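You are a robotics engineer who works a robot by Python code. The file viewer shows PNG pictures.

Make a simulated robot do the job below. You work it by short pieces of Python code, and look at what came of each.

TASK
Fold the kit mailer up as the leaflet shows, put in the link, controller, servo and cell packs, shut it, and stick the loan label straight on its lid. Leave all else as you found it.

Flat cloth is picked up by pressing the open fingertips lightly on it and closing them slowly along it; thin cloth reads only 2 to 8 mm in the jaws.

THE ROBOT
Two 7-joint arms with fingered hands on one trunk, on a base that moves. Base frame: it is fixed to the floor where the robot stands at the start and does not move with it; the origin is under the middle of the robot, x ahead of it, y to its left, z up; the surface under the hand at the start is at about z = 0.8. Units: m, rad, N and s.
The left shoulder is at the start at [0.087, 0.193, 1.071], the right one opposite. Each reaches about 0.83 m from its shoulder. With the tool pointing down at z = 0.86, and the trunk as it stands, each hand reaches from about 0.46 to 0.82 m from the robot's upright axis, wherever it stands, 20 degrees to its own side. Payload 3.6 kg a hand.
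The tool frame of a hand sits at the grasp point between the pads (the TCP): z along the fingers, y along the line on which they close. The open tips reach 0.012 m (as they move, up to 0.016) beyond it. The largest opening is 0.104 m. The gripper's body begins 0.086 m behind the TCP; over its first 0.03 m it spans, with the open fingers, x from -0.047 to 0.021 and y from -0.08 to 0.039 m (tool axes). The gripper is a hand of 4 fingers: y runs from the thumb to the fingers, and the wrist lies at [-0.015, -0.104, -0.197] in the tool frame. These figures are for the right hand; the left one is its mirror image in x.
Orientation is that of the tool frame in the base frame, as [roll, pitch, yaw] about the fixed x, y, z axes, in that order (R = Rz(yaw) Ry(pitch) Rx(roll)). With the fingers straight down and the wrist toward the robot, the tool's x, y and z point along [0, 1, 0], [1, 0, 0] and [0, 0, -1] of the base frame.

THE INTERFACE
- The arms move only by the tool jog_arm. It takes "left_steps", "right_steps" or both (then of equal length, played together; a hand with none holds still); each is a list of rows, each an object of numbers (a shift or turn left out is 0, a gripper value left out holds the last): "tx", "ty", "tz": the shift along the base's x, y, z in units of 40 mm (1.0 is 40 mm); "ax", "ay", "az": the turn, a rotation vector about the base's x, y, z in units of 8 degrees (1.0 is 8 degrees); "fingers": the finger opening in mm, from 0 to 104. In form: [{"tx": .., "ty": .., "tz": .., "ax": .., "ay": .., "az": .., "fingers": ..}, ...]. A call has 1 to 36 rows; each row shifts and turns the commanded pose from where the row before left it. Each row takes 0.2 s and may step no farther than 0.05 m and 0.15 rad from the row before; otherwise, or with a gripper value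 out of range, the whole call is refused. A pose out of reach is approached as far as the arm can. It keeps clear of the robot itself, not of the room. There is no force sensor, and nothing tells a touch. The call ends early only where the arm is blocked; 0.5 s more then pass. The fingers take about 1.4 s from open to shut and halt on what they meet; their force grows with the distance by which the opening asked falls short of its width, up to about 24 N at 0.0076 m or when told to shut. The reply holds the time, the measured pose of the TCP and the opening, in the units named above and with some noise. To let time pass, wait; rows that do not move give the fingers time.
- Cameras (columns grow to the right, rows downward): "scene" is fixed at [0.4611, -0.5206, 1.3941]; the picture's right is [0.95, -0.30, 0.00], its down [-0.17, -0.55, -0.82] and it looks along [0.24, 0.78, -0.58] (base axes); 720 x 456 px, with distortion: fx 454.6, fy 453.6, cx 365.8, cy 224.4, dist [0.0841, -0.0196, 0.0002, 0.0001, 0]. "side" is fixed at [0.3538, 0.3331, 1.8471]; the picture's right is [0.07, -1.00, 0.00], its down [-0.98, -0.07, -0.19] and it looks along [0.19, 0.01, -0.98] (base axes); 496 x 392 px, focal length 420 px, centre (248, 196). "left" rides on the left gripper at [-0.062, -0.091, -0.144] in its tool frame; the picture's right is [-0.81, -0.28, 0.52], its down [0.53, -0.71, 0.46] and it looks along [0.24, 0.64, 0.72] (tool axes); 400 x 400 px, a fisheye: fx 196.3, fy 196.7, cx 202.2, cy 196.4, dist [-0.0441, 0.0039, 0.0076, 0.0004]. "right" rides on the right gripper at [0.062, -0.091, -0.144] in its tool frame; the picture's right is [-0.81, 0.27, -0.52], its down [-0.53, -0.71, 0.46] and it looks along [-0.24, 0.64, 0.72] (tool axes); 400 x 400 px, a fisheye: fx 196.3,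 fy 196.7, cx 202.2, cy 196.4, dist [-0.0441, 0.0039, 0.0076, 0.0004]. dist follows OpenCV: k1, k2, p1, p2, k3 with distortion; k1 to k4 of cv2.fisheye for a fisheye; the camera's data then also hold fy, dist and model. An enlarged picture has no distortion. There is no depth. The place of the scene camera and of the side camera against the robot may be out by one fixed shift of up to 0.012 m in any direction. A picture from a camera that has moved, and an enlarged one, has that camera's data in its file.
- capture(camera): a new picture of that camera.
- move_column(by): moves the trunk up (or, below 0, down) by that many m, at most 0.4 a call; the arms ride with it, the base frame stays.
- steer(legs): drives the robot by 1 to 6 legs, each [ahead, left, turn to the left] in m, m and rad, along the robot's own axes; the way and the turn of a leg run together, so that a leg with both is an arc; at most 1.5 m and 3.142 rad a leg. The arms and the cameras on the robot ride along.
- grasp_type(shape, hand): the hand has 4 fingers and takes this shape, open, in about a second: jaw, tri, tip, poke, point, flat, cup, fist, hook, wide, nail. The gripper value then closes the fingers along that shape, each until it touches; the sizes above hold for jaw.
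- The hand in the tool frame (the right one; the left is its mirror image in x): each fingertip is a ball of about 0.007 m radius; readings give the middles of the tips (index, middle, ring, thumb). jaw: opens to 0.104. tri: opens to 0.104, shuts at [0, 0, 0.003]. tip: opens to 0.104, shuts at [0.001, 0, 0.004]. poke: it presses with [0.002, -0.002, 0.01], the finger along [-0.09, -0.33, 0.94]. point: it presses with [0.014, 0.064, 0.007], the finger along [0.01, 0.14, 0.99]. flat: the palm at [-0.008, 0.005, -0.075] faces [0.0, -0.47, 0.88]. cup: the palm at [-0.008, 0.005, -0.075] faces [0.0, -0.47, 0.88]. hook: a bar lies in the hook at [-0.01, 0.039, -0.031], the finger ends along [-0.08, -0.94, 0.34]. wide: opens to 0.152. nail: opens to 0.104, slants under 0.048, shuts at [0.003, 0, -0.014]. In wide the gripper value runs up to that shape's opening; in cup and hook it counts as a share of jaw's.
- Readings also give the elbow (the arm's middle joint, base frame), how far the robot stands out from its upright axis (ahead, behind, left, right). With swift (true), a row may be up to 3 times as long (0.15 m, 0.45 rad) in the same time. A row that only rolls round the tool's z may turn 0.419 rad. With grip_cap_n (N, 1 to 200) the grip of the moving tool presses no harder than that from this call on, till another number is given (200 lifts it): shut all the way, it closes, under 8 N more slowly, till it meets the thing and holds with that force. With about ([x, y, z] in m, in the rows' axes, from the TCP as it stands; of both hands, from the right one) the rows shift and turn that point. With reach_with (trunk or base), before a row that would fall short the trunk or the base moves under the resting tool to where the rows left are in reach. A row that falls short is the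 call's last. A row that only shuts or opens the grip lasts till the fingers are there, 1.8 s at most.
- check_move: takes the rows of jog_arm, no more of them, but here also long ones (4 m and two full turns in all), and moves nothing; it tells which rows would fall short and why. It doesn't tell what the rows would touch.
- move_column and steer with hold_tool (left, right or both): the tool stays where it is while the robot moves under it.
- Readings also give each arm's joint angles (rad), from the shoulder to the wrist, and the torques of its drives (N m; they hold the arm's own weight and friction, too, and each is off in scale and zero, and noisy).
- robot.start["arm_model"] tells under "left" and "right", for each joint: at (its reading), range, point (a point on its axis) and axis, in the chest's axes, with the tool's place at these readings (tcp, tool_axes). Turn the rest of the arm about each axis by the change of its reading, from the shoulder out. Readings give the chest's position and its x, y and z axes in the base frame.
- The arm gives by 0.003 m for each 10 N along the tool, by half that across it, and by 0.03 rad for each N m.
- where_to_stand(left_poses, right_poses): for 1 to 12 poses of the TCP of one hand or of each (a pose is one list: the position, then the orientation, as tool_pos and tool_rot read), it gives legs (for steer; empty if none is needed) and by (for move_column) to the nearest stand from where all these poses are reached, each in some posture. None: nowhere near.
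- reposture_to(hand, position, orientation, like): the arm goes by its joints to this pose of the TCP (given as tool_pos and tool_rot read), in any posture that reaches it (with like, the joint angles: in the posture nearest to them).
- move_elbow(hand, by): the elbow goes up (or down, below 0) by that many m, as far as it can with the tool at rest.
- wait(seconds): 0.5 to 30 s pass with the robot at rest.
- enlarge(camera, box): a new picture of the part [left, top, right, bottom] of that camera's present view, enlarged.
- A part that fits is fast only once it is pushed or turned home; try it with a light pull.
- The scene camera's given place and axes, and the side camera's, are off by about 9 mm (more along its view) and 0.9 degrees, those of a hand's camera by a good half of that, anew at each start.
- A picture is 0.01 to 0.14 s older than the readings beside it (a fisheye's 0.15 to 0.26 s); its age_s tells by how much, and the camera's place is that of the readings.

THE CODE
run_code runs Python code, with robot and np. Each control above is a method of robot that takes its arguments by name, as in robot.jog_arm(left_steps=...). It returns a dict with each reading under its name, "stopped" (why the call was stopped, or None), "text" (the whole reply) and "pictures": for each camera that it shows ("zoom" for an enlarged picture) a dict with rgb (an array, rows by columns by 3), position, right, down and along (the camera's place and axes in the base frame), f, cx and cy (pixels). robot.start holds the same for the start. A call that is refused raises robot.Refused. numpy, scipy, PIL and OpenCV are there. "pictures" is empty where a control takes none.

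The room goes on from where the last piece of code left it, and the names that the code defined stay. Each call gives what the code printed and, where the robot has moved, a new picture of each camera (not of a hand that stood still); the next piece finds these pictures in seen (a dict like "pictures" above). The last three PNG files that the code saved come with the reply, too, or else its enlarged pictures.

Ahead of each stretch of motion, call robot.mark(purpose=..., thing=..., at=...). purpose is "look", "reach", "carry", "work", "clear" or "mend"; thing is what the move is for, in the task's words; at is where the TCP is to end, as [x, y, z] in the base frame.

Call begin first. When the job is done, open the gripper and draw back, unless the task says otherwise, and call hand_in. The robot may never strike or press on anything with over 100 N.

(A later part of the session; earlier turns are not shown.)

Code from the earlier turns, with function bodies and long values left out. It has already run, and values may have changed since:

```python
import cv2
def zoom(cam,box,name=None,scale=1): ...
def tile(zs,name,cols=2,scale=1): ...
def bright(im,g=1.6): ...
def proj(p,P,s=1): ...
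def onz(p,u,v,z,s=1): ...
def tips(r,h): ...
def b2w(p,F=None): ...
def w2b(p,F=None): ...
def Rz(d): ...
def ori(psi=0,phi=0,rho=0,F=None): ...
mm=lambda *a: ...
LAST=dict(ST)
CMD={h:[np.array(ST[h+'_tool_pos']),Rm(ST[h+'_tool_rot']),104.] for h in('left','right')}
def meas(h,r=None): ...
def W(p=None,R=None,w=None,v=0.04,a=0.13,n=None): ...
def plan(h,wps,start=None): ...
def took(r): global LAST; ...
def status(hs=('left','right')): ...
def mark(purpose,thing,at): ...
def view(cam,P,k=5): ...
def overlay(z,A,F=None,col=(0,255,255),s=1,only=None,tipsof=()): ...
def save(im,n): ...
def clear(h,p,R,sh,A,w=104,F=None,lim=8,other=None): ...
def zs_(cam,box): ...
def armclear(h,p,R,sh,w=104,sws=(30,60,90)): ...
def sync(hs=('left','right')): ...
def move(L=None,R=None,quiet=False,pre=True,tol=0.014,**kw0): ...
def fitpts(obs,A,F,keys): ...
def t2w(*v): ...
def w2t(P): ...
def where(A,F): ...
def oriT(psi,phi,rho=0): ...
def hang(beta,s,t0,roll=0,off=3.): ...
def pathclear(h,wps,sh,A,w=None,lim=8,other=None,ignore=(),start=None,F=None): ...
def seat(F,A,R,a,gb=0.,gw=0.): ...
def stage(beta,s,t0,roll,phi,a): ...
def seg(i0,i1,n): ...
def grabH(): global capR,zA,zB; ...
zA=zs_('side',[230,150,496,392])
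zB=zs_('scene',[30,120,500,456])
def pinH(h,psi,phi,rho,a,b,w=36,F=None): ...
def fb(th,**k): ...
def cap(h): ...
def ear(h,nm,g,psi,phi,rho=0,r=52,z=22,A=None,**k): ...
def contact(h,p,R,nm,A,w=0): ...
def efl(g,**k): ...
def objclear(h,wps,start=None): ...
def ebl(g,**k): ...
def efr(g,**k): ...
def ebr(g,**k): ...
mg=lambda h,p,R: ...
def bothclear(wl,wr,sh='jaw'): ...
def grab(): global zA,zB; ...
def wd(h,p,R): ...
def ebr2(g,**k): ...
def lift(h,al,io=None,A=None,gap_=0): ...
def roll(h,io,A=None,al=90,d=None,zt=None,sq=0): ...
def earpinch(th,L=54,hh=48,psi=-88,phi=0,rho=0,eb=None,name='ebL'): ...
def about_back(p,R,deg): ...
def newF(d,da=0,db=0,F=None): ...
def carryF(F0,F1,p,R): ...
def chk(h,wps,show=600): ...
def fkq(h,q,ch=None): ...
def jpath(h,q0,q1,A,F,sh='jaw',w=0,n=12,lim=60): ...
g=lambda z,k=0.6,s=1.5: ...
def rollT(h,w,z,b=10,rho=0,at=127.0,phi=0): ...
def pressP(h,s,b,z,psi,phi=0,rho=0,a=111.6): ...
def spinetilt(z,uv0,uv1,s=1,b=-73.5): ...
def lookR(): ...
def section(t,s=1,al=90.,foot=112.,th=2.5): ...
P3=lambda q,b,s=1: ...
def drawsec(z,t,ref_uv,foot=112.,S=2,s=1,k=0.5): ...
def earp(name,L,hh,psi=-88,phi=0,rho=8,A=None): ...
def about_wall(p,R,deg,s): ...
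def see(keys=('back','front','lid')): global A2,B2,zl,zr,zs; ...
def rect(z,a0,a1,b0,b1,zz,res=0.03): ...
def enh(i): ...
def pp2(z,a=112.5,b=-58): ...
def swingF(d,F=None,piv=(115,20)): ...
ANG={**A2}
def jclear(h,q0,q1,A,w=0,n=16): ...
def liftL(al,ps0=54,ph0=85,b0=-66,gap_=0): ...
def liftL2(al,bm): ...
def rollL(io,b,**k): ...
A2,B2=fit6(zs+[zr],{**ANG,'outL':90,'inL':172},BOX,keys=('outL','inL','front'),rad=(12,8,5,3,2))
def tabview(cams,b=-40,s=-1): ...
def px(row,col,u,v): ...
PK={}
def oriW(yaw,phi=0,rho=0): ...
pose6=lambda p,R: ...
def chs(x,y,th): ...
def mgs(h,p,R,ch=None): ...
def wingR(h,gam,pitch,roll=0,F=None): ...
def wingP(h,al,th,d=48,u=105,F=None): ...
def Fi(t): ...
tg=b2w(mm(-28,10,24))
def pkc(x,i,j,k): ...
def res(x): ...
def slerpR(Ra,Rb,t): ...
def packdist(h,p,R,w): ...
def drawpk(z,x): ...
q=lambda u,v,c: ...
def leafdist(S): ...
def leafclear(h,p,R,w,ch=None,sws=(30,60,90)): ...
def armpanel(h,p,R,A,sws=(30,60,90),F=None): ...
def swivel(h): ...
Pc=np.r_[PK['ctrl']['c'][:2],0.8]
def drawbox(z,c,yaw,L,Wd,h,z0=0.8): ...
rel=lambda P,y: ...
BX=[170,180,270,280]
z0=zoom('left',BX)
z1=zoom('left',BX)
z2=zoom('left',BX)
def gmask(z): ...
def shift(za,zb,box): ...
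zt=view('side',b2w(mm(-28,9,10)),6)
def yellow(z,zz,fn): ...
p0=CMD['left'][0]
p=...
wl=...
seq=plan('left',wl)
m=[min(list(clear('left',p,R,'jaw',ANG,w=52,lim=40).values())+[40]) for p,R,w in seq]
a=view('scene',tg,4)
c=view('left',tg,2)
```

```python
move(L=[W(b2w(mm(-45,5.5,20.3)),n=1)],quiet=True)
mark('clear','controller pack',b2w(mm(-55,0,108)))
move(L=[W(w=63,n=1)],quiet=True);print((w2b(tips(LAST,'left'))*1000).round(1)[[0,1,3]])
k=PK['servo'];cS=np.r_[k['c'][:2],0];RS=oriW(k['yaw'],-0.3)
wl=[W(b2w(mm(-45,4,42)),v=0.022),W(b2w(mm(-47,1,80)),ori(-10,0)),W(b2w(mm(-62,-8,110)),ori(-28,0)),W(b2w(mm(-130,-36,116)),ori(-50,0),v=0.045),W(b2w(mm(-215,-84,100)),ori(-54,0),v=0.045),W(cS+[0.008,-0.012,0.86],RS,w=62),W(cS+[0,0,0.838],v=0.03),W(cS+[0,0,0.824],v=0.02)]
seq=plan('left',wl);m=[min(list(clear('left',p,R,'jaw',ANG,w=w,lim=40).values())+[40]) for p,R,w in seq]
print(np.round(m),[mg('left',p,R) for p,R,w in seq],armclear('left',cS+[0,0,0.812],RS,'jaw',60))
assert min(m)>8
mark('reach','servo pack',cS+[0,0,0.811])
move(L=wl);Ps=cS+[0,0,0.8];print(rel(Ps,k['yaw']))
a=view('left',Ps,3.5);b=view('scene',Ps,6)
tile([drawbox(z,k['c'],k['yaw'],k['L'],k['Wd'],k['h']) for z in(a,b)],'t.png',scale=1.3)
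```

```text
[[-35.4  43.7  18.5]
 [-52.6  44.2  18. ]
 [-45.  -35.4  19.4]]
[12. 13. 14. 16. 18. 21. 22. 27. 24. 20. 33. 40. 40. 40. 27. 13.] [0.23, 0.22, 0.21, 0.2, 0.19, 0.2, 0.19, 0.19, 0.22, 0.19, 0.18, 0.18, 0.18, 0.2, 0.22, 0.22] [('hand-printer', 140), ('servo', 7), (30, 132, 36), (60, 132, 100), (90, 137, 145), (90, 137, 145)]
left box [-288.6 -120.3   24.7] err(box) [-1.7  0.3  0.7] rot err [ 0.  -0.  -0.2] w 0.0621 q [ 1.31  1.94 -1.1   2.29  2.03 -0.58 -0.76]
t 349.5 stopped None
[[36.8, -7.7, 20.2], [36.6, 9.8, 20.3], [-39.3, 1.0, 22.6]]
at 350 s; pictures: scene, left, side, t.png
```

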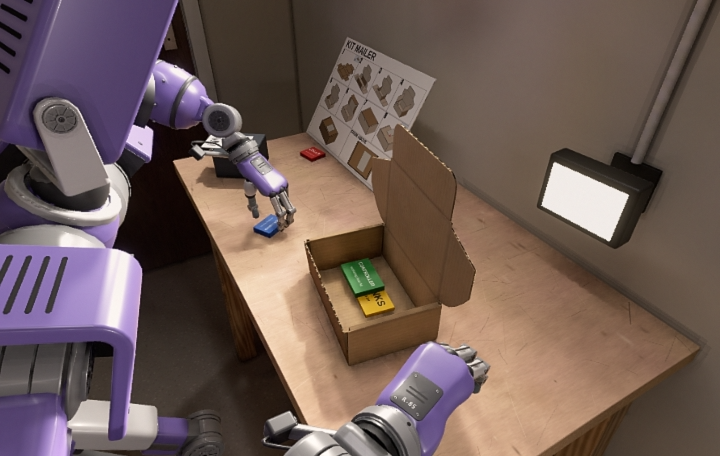

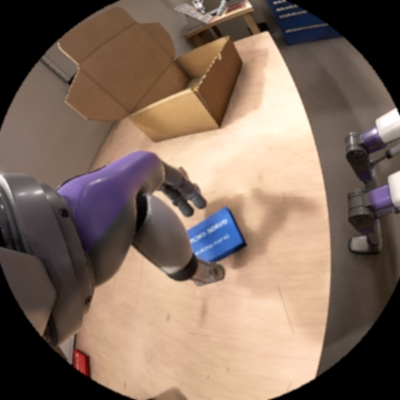

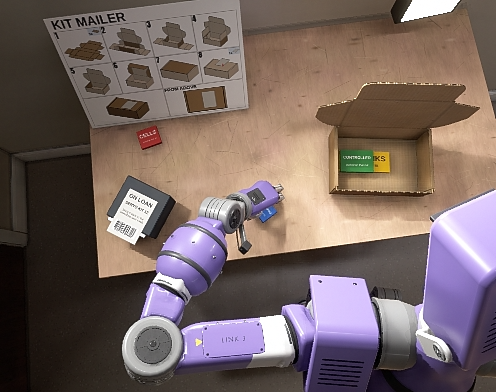

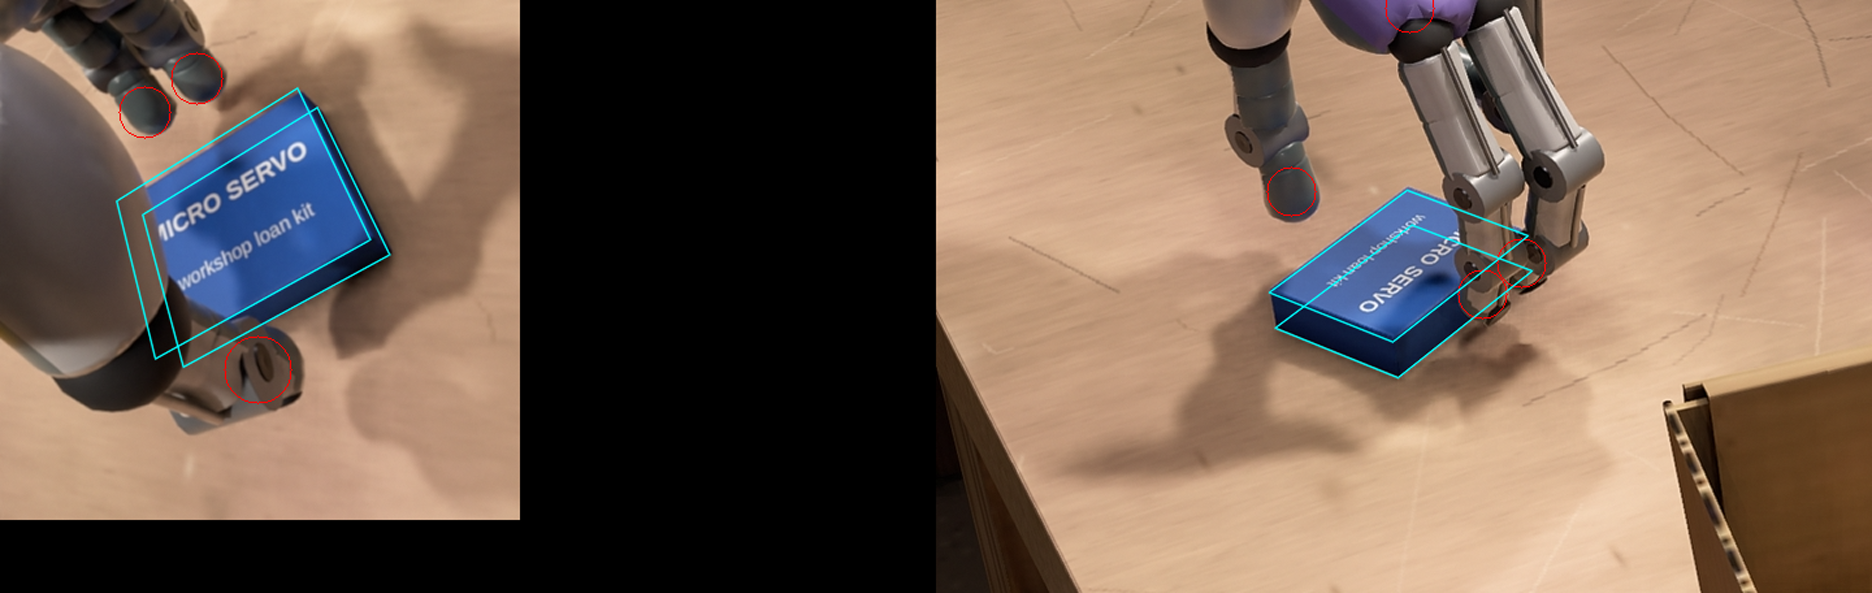

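```python
zt=view('side',b2w(mm(-28,9,10)),6);rc=yellow(zt,0.820,lambda i:(i[...,1]-i[...,0]>25)&(i[...,1]>i[...,2]));print(rc)
RS=oriW(k['yaw'],0.5);p=CMD['left'][0]+Rz(k['yaw'])@[0.0012,-0.001,-0.0138]
move(L=[W(p+[0,0,0.005],RS,w=56,n=1),W(p,w=52,n=1)],quiet=True);print(rel(Ps,k['yaw']))
move(L=[W(w=35,n=1)],quiet=True);print(rel(Ps,k['yaw']),LAST['left_grip_width'])
ta,tb=rc[0]
mark('carry','servo pack',b2w(mm(ta,tb,31)))
move(L=[W(p+[0,0,0.005],n=1),W(p+[0.002,-0.002,0.018],n=1)],quiet=True);print(rel(Ps,k['yaw']),LAST['left_grip_width'])
assert LAST['left_grip_width']>0.0375
wl=[W(cS+[0.012,-0.018,0.865],v=0.035),W(b2w(mm(-215,-78,108)),ori(-54,0)),W(b2w(mm(-130,-30,118)),ori(-50,0),v=0.045),W(b2w(mm(-62,-2,112)),ori(-30,0)),W(b2w(mm(ta-2,tb-2,82)),ori(-12,0),v=0.03),W(b2w(mm(ta,tb-1,52)),ori(-1,0.3),v=0.025),W(b2w(mm(ta,tb-1,37)),v=0.015)]
seq=plan('left',wl);m=[min(list(clear('left',p,R,'jaw',ANG,w=40,lim=40).values())+[40]) for p,R,w in seq];print(np.round(m));assert min(m)>10
move(L=wl);print(LAST['left_grip_width'],(w2b(tips(LAST,'left'))*1000).round(1))
a=view('scene',tg,4);c=view('left',tg,2)
tile([a,c],'t.png',scale=1.2,cols=2)
```

```text
((-47.56812286376953, 6.56199836730957), (58.71027374267578, 85.03158569335938), 89.99081420898438)
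[[32.3, -9.6, 8.0], [32.5, 5.7, 7.9], [-26.3, -2.3, 8.3]]
[[28.1, -10.8, 8.6], [28.9, 6.9, 9.3], [-24.8, -1.3, 9.0]] 0.0379
[[33.1, -9.5, 24.9], [32.7, 7.4, 26.9], [-22.9, -1.4, 25.9]] 0.0392
[36. 40. 40. 40. 40. 27. 26. 26. 25. 18. 16. 15. 14. 15. 16. 16.]
left box [-46.1   5.7  36.7] err(box) [ 1.5  0.1 -0.3] rot err [ 0.1  0.2 -0.1] w 0.0396 q [ 1.56  0.66 -1.04  2.28  0.6  -1.81  1.24]
t 356.0 stopped None
0.0396 [[-37.9  33.4  33.1]
 [-53.8  33.8  34.4]
 [-70.9   1.7 101.3]
 [-46.4 -20.1  34. ]]
at 356 s; pictures: scene, left, side, t.png
```

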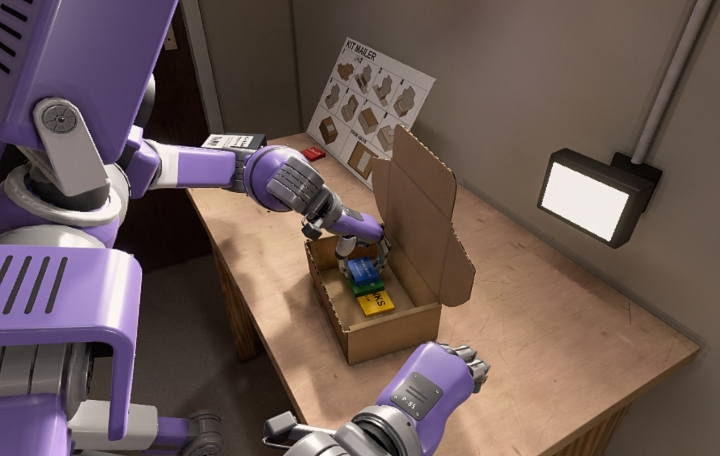

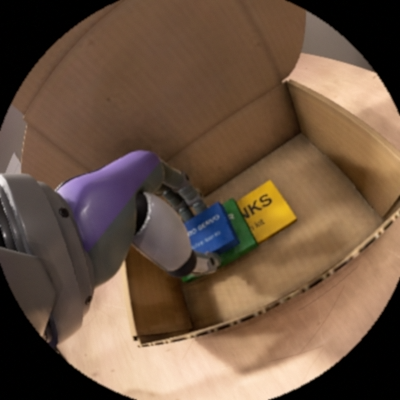

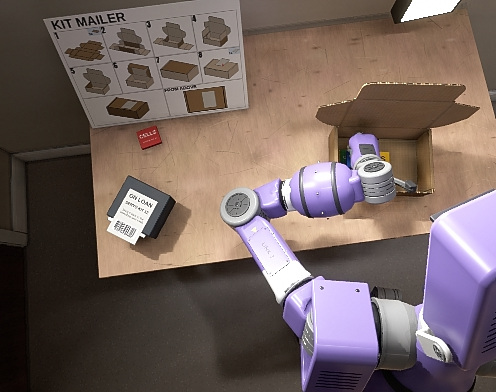

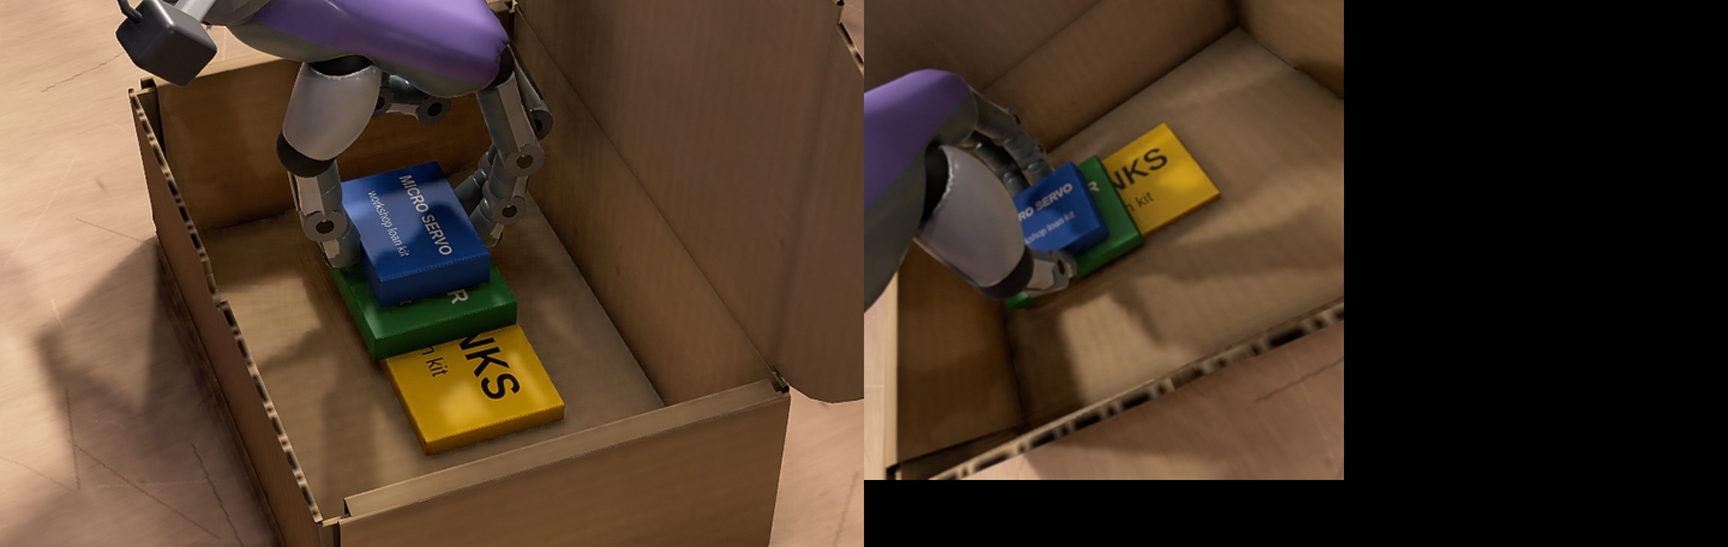

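```python
move(L=[W(CMD['left'][0]-[0,0,0.0038],n=1)],quiet=True)
mark('clear','servo pack',b2w(mm(-60,-6,110)))
move(L=[W(w=52,n=1)],quiet=True);print((w2b(tips(LAST,'left'))*1000).round(1)[[0,1,3]])
k=PK['cells'];k['yaw']=24.2;cS=np.r_[k['c'][:2],0];RS=oriW(k['yaw'],0.3);bk=-Rz(k['yaw'])[:,0]
wl=[W(b2w(mm(ta,tb-1,54)),v=0.022),W(b2w(mm(-50,0,85)),ori(-10,0)),W(b2w(mm(-68,-6,112)),ori(-24,0)),W(b2w(mm(-160,-24,120)),ori(-30,0),v=0.048),W(b2w(mm(-290,-14,120)),ori(-18,0),v=0.048),W([0.655,0.50,0.905],oriW(10,0),w=58,v=0.048),W(cS+bk*0.014+[0,-0.01,0.865],RS,v=0.045),W(cS+bk*0.003+[0,0,0.838],v=0.03),W(cS+bk*0.001+[0,0,0.824],v=0.02)]
seq=plan('left',wl);m=[min(list(clear('left',p,R,'jaw',ANG,w=w,lim=40).values())+[40]) for p,R,w in seq]
lc=[leafclear('left',p,R,w,sws=(60,)) for p,R,w in seq]
print(np.round(m),[mg('left',p,R) for p,R,w in seq],[x[0][0] for x in lc],[x[1][2] for x in lc if len(x)>1],min(armclear('left',p,R,'jaw',w,sws=())[0][1] for p,R,w in seq))
assert min(m)>8 and min(x[0][0] for x in lc)>8
mark('reach','cell pack',cS+[0,0,0.811])
move(L=wl);Ps=cS+[0,0,0.8];print(rel(Ps,k['yaw']),swivel('left'))
a=view('left',Ps,3.5);b=view('scene',Ps,6)
tile([drawbox(z,k['c'],k['yaw'],k['L'],k['Wd'],k['h']) for z in(a,b)],'t.png',scale=1.3)
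```

```text
[[-35.7  39.5  30.4]
 [-54.3  39.5  31. ]
 [-47.3 -28.   31. ]]
[13. 16. 17. 18. 21. 24. 34. 38. 40. 40. 40. 40. 40. 40. 40. 40. 40. 40. 27. 13.] [0.23, 0.21, 0.2, 0.19, 0.2, 0.17, 0.17, 0.2, 0.25, 0.32, 0.4, 0.49, 0.59, 0.7, 0.83, 0.94, 1.02, 1.05, 1.09, 1.11] [275, 281, 288, 288, 289, 259, 232, 201, 176, 159, 145, 133, 121, 108, 88, 68, 47, 35, 22, 14] [140, 137, 135, 126, 120, 105, 99, 100, 108, 119, 125, 127, 124, 120, 110, 99, 90, 82, 73, 64] 72
left box [-591.6   60.1   26.2] err(box) [-1.   0.   2.2] rot err [-0.2 -0.1 -0.1] w 0.0582 q [ 1.27  1.44 -0.7   1.21  1.37 -0.88  0.19]
t 362.0 stopped None
[[34.7, -8.4, 22.2], [34.9, 9.7, 21.7], [-37.6, 0.8, 23.4]] 85
at 362 s; pictures: scene, left, side, t.png
```

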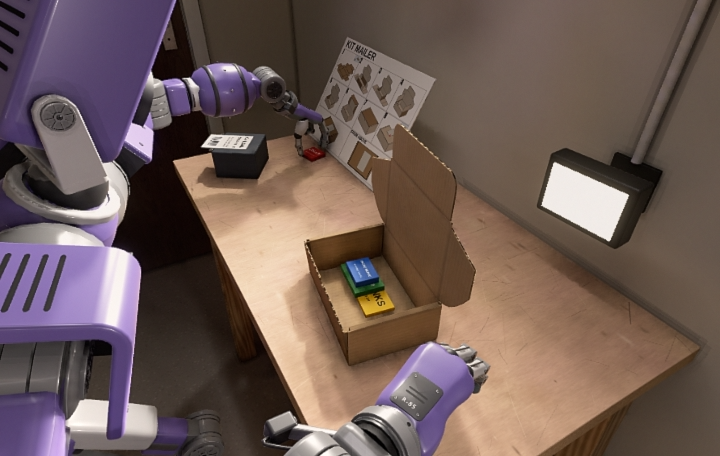

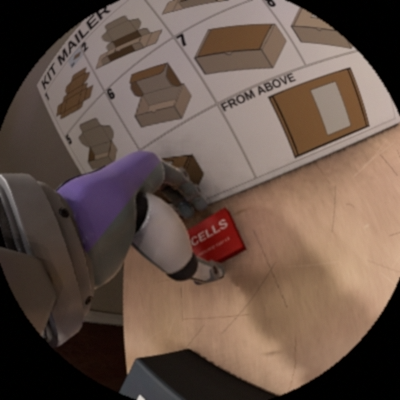

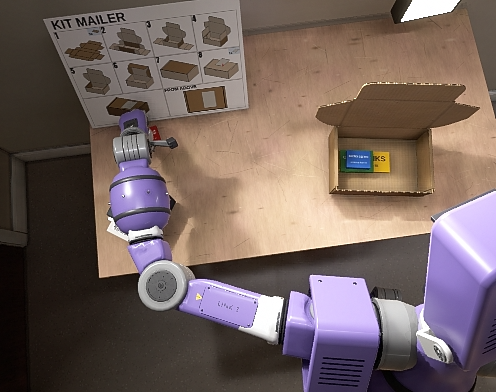

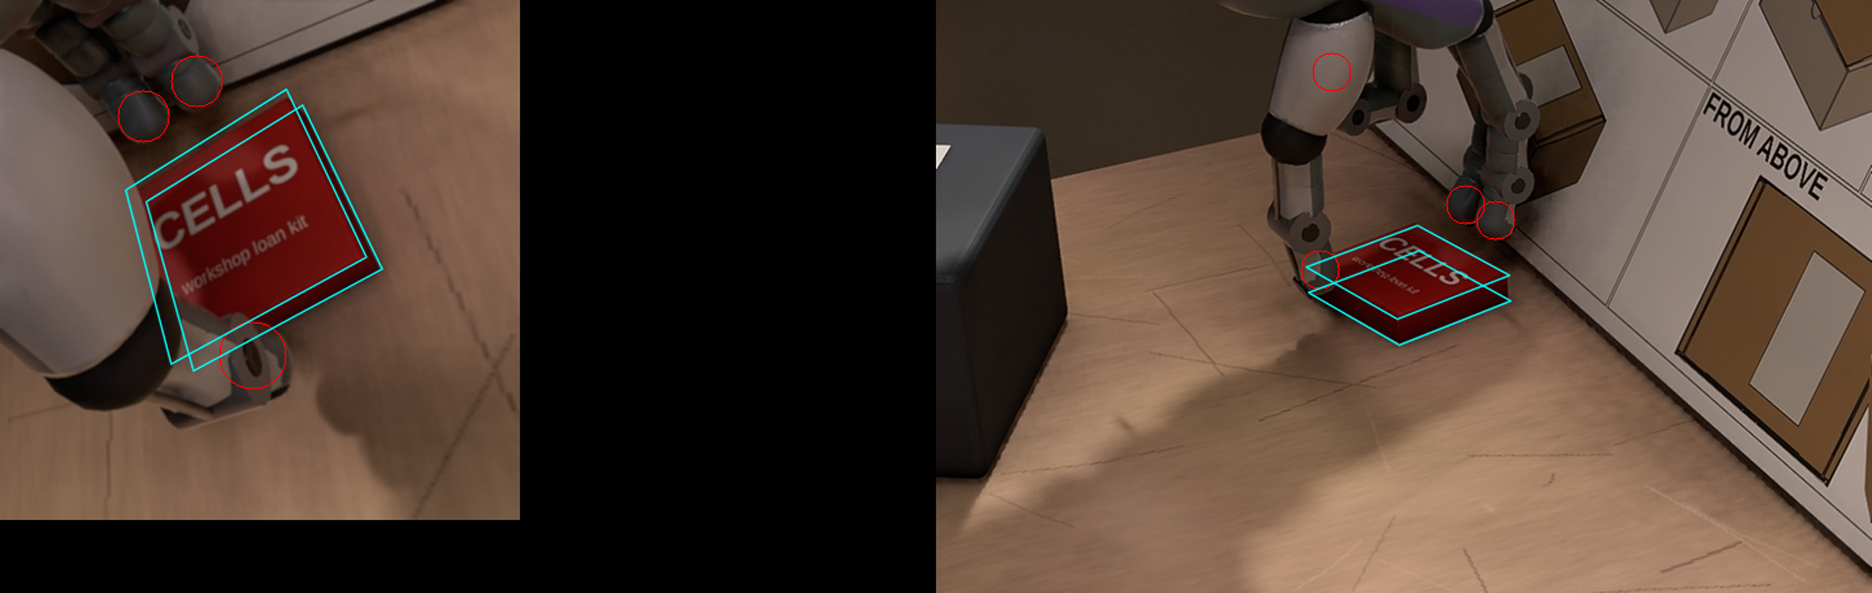

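```python
p=CMD['left'][0]+Rz(k['yaw'])@[0.0002,-0.0007,-0.0156]
move(L=[W(p+[0,0,0.005],n=1),W(p,n=1)],quiet=True);print(rel(Ps,k['yaw']))
move(L=[W(w=41,n=1)],quiet=True);print(rel(Ps,k['yaw']),LAST['left_grip_width'])
z0=zoom('left',BX)
mark('carry','cell pack',b2w(mm(73,10,14)))
move(L=[W(p+[0,0,0.004],n=1),W(p+bk*0.003+[0,0,0.012],n=1)],quiet=True);print(rel(Ps,k['yaw']),LAST['left_grip_width'])
z1=zoom('left',BX);b=view('scene',Ps,6)
tile([g(z0,0.6,1.14),g(z1,0.6,1.14),b],'t.png',cols=3,scale=0.9)
```

```text
[[34.7, -8.9, 9.0], [35.0, 9.2, 8.6], [-37.6, 0.3, 10.1]]
[[28.5, -9.2, 9.5], [28.4, 9.4, 8.9], [-35.2, 0.3, 10.7]] 0.0487
[[23.6, -10.3, 17.6], [24.2, 6.8, 16.8], [-35.7, -1.3, 18.2]] 0.042
at 364 s; pictures: scene, left, side, t.png
```

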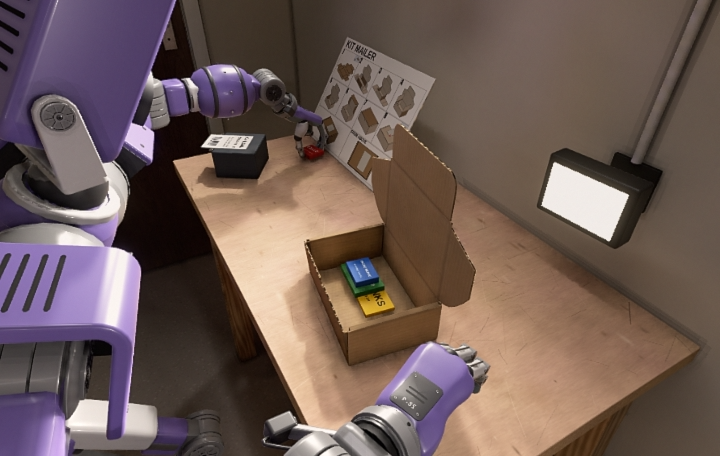

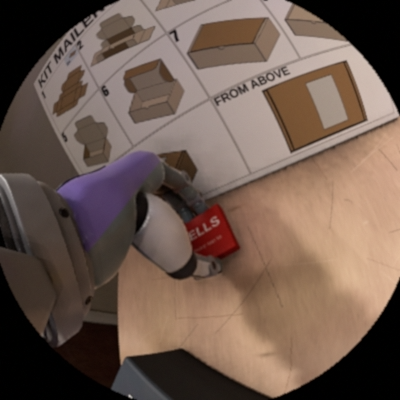

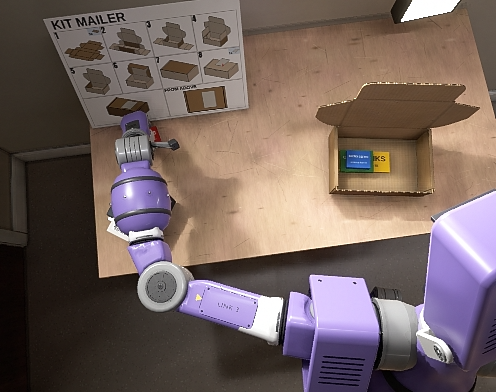

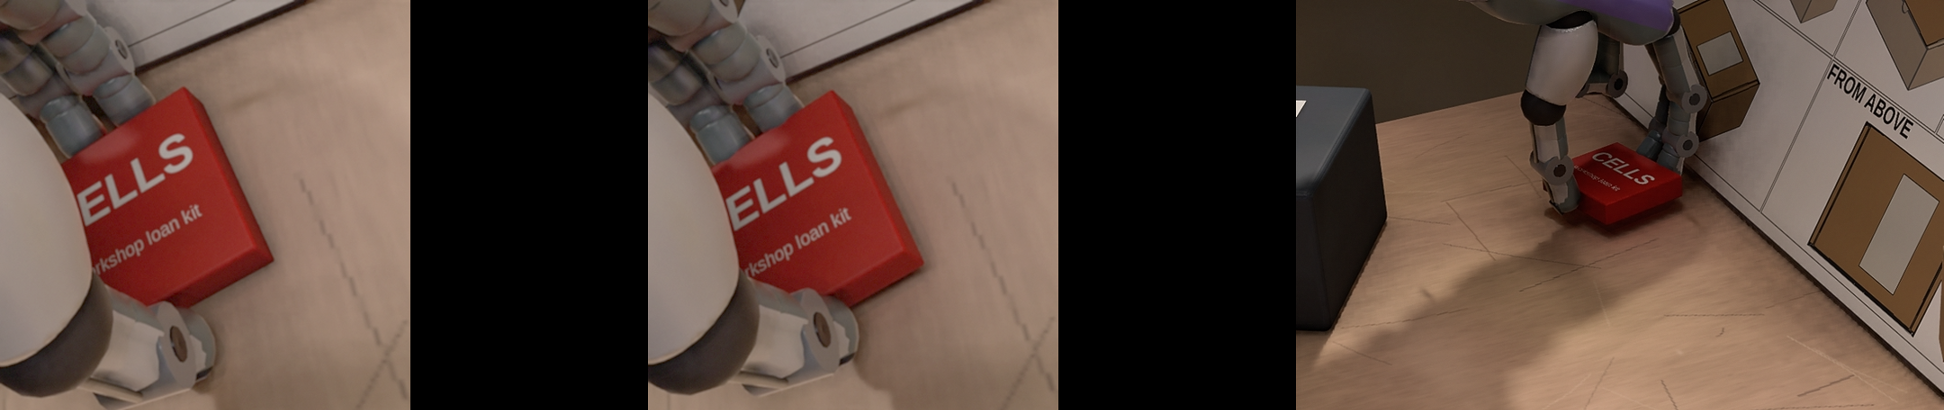

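```python
Zs=view('scene',Ps+[0,0,0.012],6);Zl=view('left',Ps+[0,0,0.012],6)
uv=proj(Zs,Ps+[0,0,0.012])[0].astype(int);cx0,cy0=uv[0]-150,uv[1]-110
crop=cv2.resize(bright(overlay(Zs,{},only=['x'],tipsof=['left']))[cy0:cy0+220,cx0:cx0+300],None,fx=3.6,fy=3.6,interpolation=cv2.INTER_CUBIC)
tile([crop[:,:1000],cv2.resize(bright(overlay(Zl,{},only=['x'],tipsof=['left'])),None,fx=2,fy=2,interpolation=cv2.INTER_CUBIC)],'t.png');print(cx0,cy0)
```

```text
212 118
at 364 s; pictures: t.png
```

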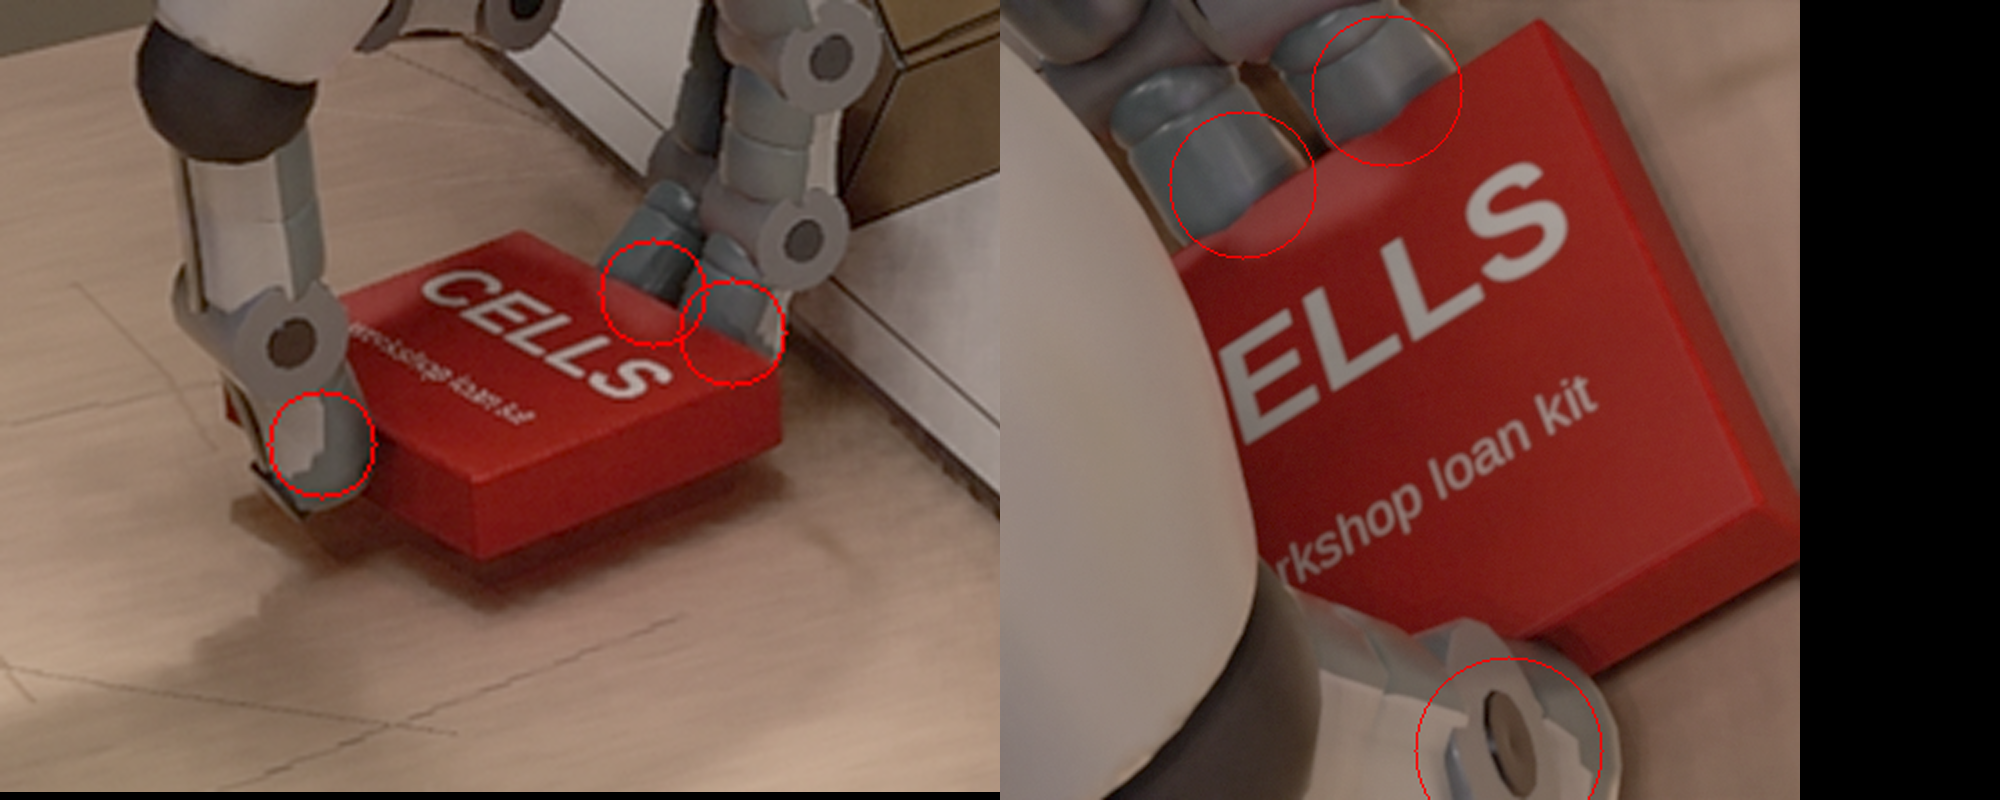

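```python
move(L=[W(w=38,n=1)],quiet=True);print(LAST['left_grip_width'])
p0=CMD['left'][0]
wl=[W(p0+bk*0.012+[0,-0.008,0.018],v=0.025),W([0.66,0.53,0.87],oriW(12,0),v=0.04),W(b2w(mm(-300,-12,100)),ori(-16,0),v=0.046),W(b2w(mm(-185,-22,118)),ori(-34,0),v=0.046),W(b2w(mm(-60,-8,118)),ori(-32,0),v=0.046),W(b2w(mm(35,4,108)),ori(-20,0)),W(b2w(mm(66,8,70)),ori(-6,0),v=0.03),W(b2w(mm(72,9,38)),ori(0,0.3),v=0.022),W(b2w(mm(72,9,23)),v=0.015)]
seq=plan('left',wl);oth=('right',*meas('right'),'jaw',29);m=[min(list(clear('left',p,R,'jaw',ANG,w=44,lim=40,other=oth).values())+[40]) for p,R,w in seq];print(np.round(m),[mg('left',p,R) for p,R,w in seq],min(armclear('left',p,R,'jaw',w,sws=())[0][1] for p,R,w in seq));assert min(m)>8
move(L=wl);print(LAST['left_grip_width'],(w2b(tips(LAST,'left'))*1000).round(1))
a=view('scene',b2w(mm(40,9,20)),4);c=view('left',b2w(mm(72,9,10)),2)
tile([a,c],'t.png',scale=1.2,cols=2)
```

```text
0.0421
[27. 38. 40. 40. 40. 40. 40. 40. 40. 40. 40. 32. 27. 27. 24. 20. 16. 13. 12. 12. 12. 11. 10.] [1.06, 1.03, 0.9, 0.8, 0.68, 0.58, 0.48, 0.4, 0.32, 0.28, 0.24, 0.22, 0.2, 0.2, 0.22, 0.25, 0.29, 0.35, 0.39, 0.44, 0.46, 0.49, 0.49] 75
left box [72.3 10.  23.1] err(box) [0.3 1.  0.1] rot err [-0.2  0.2  0.1] w 0.0425 q [ 1.72  0.31 -1.29  2.02  0.56 -1.85  1.45]
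t 370.1 stopped None
0.0425 [[ 81.7  36.4  19.6]
 [ 63.1  36.8  19.4]
 [ 48.1   5.5  89.1]
 [ 72.5 -21.6  20.9]]
at 370 s; pictures: scene, left, side, t.png
```

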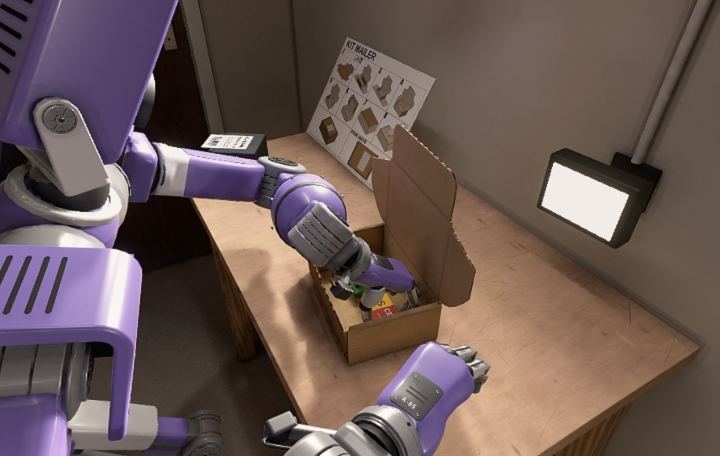

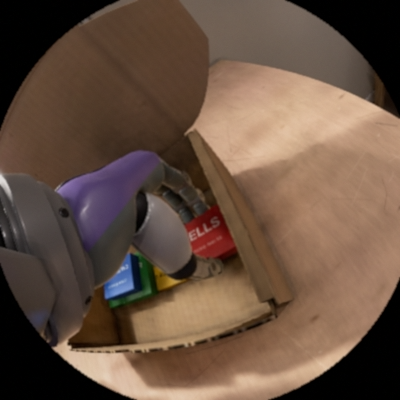

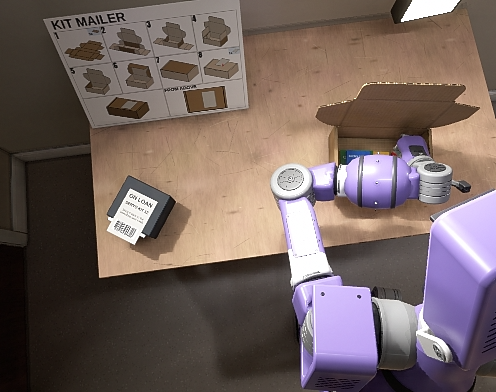

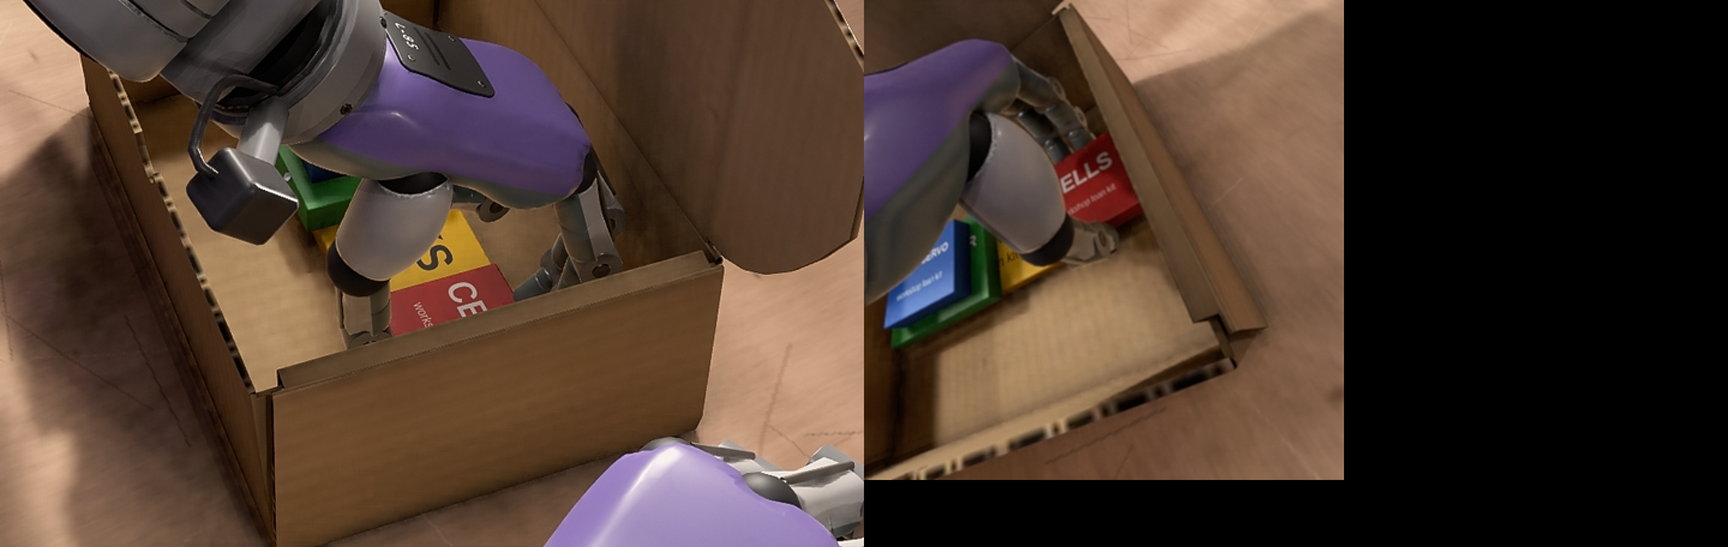

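```python
move(L=[W(CMD['left'][0]-[0,0,0.0076],n=2)],quiet=True)
mark('clear','cell pack',b2w(mm(-60,-10,150)))
move(L=[W(w=55,n=1)],quiet=True);print((w2b(tips(LAST,'left'))*1000).round(1)[[0,1,3]])
wl=[W(b2w(mm(71,8,36)),v=0.022),W(b2w(mm(66,4,80)),ori(-8,0)),W(b2w(mm(40,-2,118)),ori(-26,0)),W(b2w(mm(-50,-4,145)),ori(-50,5),v=0.045)]
seq=plan('left',wl);m=[min(list(clear('left',p,R,'jaw',ANG,w=w,lim=40,other=oth).values())+[40]) for p,R,w in seq];print(np.round(m),[mg('left',p,R) for p,R,w in seq]);assert min(m)>7
move(L=wl)
zt=view('side',b2w(mm(0,9,10)),4);a=view('scene',b2w(mm(0,9,20)),4)
tile([zt,a],'t.png',scale=1.2)
```

```text
[[ 80.8  46.1  11.4]
 [ 62.9  44.6  12.1]
 [ 71.6 -25.2  12. ]]
[10. 12. 13. 14. 15. 16. 18. 20. 22. 25.] [0.48, 0.44, 0.42, 0.38, 0.36, 0.34, 0.3, 0.28, 0.28, 0.29]
left box [-51.3  -0.6 146.9] err(box) [-1.3  3.4  1.9] rot err [ 0.2 -0.1  0.2] w 0.0548 q [ 1.77  0.92 -0.88  2.22  1.33 -1.32  0.36]
t 374.8 stopped None
at 375 s; pictures: scene, left, side, t.png
```

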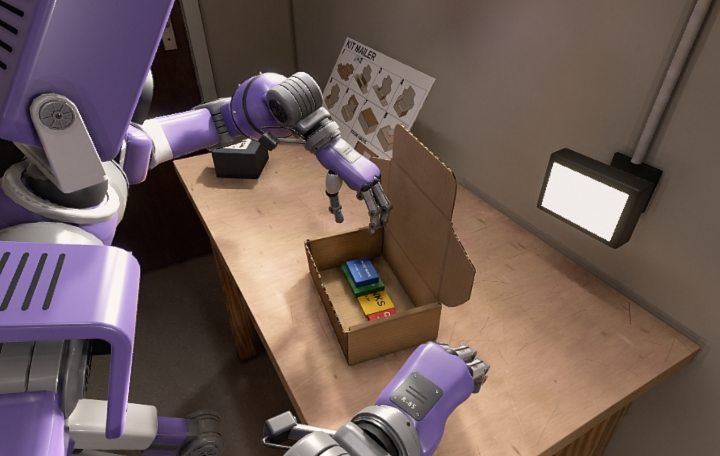

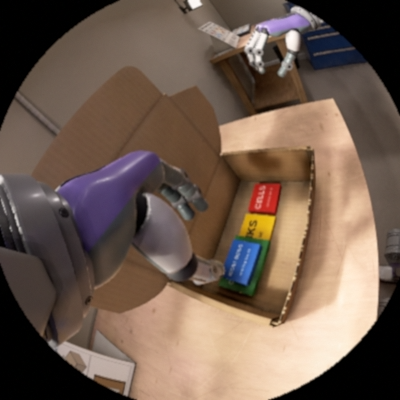

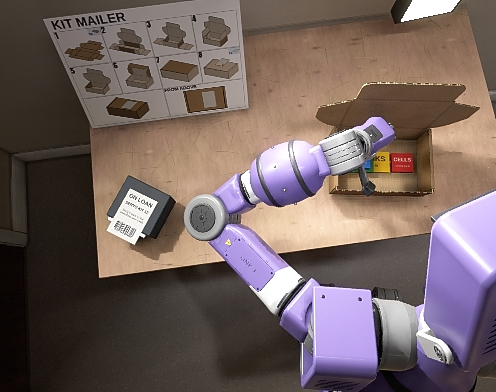

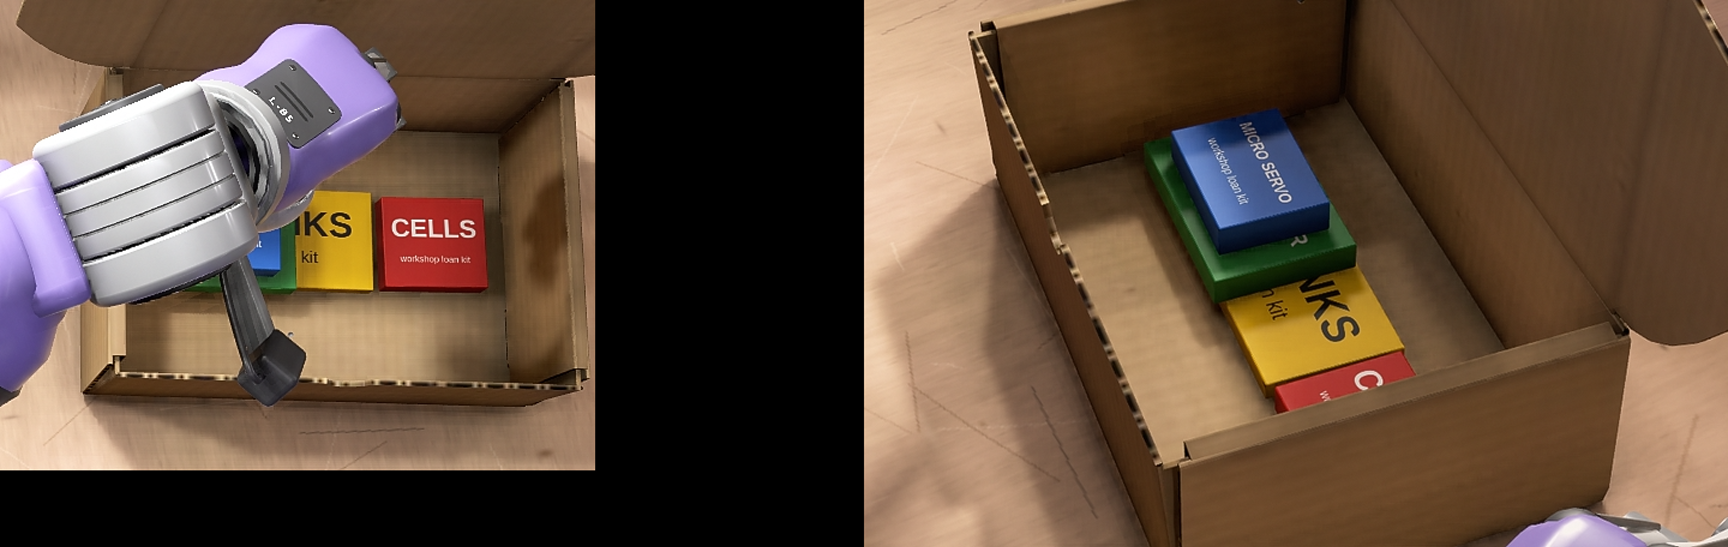

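```python
mark('reach','kit mailer lid',b2w(mm(-155,76,185)))
r=robot.steer(legs=[[-0.178,0.046,0.038]]);took(r);print(r['stopped'],LAST['robot x, y, heading'],LAST['chest position'],LAST['time'])
sync();status()
def grab():
    global zA,zB
    zA=zs_('side',[290,60,496,223]);zB=zs_('scene',[170,105,590,371]);return [zA,zB]
see(keys=('back','front','lid','wingL','wingR','tuck'))
tile([overlay(zA,A2,B2,s=1.5),overlay(zB,A2,B2,s=1.5)],'t.png',scale=0.9)
```

```text
None [0.0027, 0.0436, 0.027] [0.0748, 0.0456, 1.0858] 376.6
left box [-117.3 -180.3  145.6] err(box) [0. 0. 0.] rot err [0. 0. 0.] w 0.0548 q [ 1.77  0.92 -0.88  2.22  1.33 -1.32  0.37]
right box [ 221.2 -188.1  140.6] err(box) [0. 0. 0.] rot err [0. 0. 0.] w 0.0289 q [ 0.29  1.02  0.5   2.38  1.3  -0.78 -0.02]
t 376.6 stopped None
box [659.2  39.4] -87.9 {'back': 89.4, 'front': 84.4, 'lid': -1.0, 'wingL': 5.7, 'wingR': -0.6, 'tuck': -0.0}
at 377 s; pictures: scene, right, left, side, t.png
```

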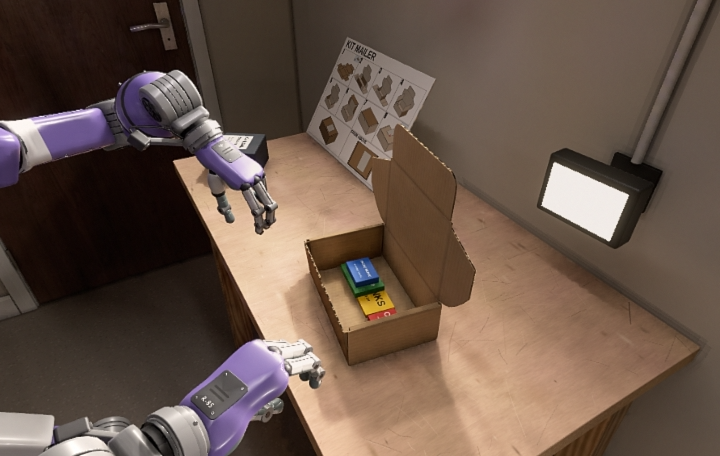

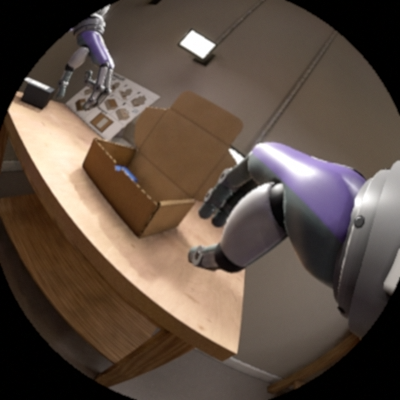

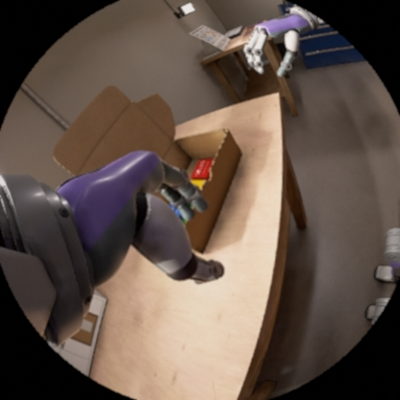

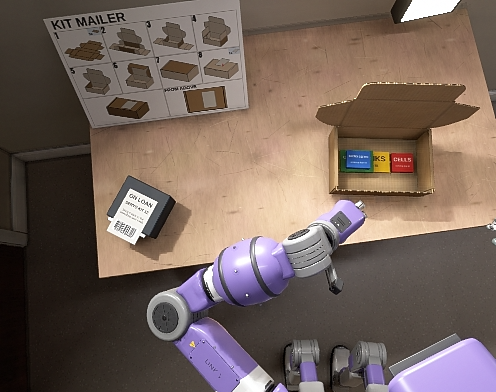

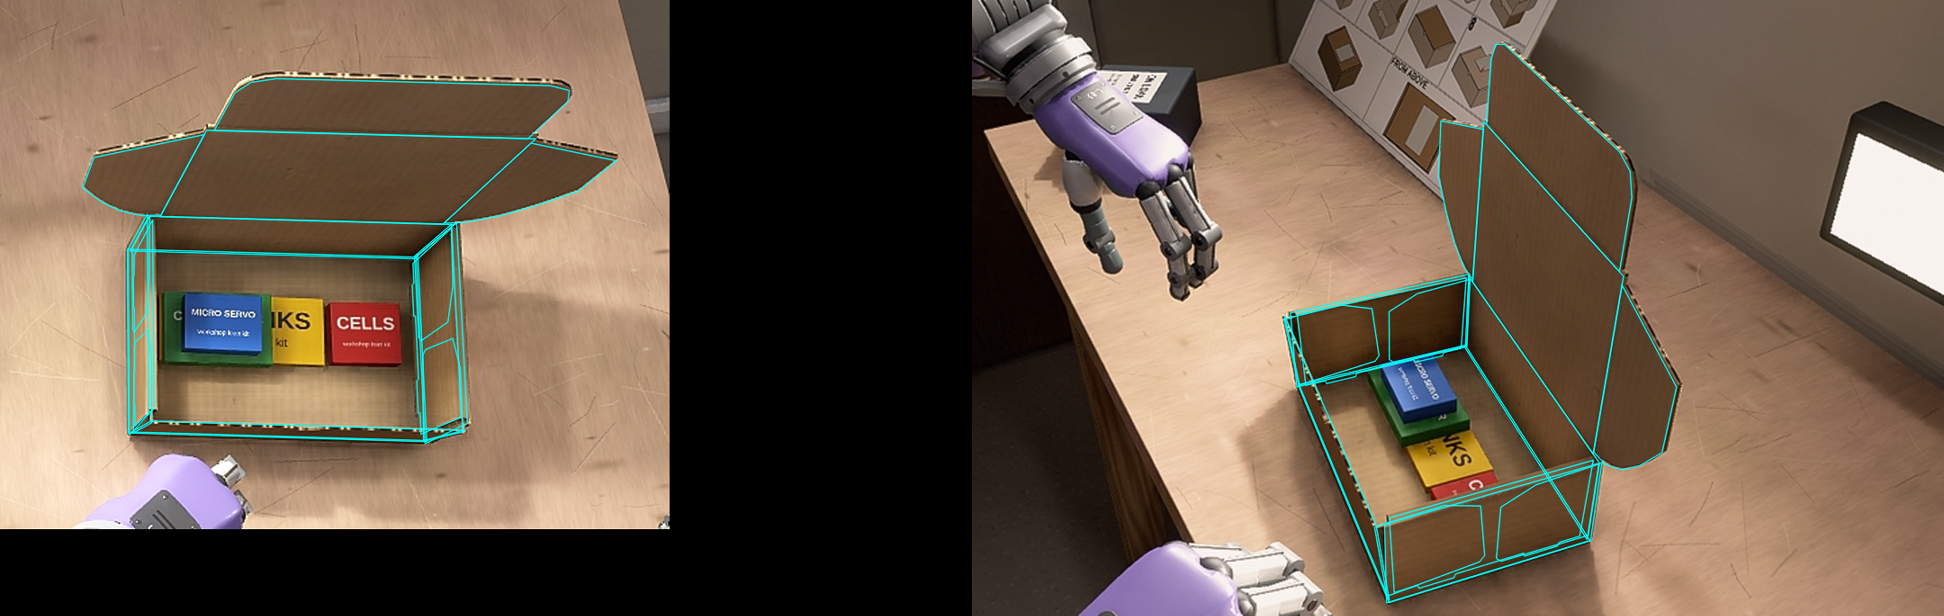

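```python
BOX=B2;ANG.update({k:float(A2[k]) for k in('back','lid','wingL','wingR','tuck')});ANG['front']=88
V=[view('scene',b2w(mm(112,70,85)),6),view('scene',b2w(mm(-112,50,85)),6),view('side',b2w(mm(0,-76,78)),6),view('right',b2w(mm(112,70,85)),6)]
tile([bright(V[0]['rgb'],1.4),bright(V[1]['rgb'],1.4),overlay(V[2],ANG,only=['front']),bright(V[3]['rgb'],1.4)],'t.png',scale=1.35)
```

```text
at 377 s; pictures: t.png
```

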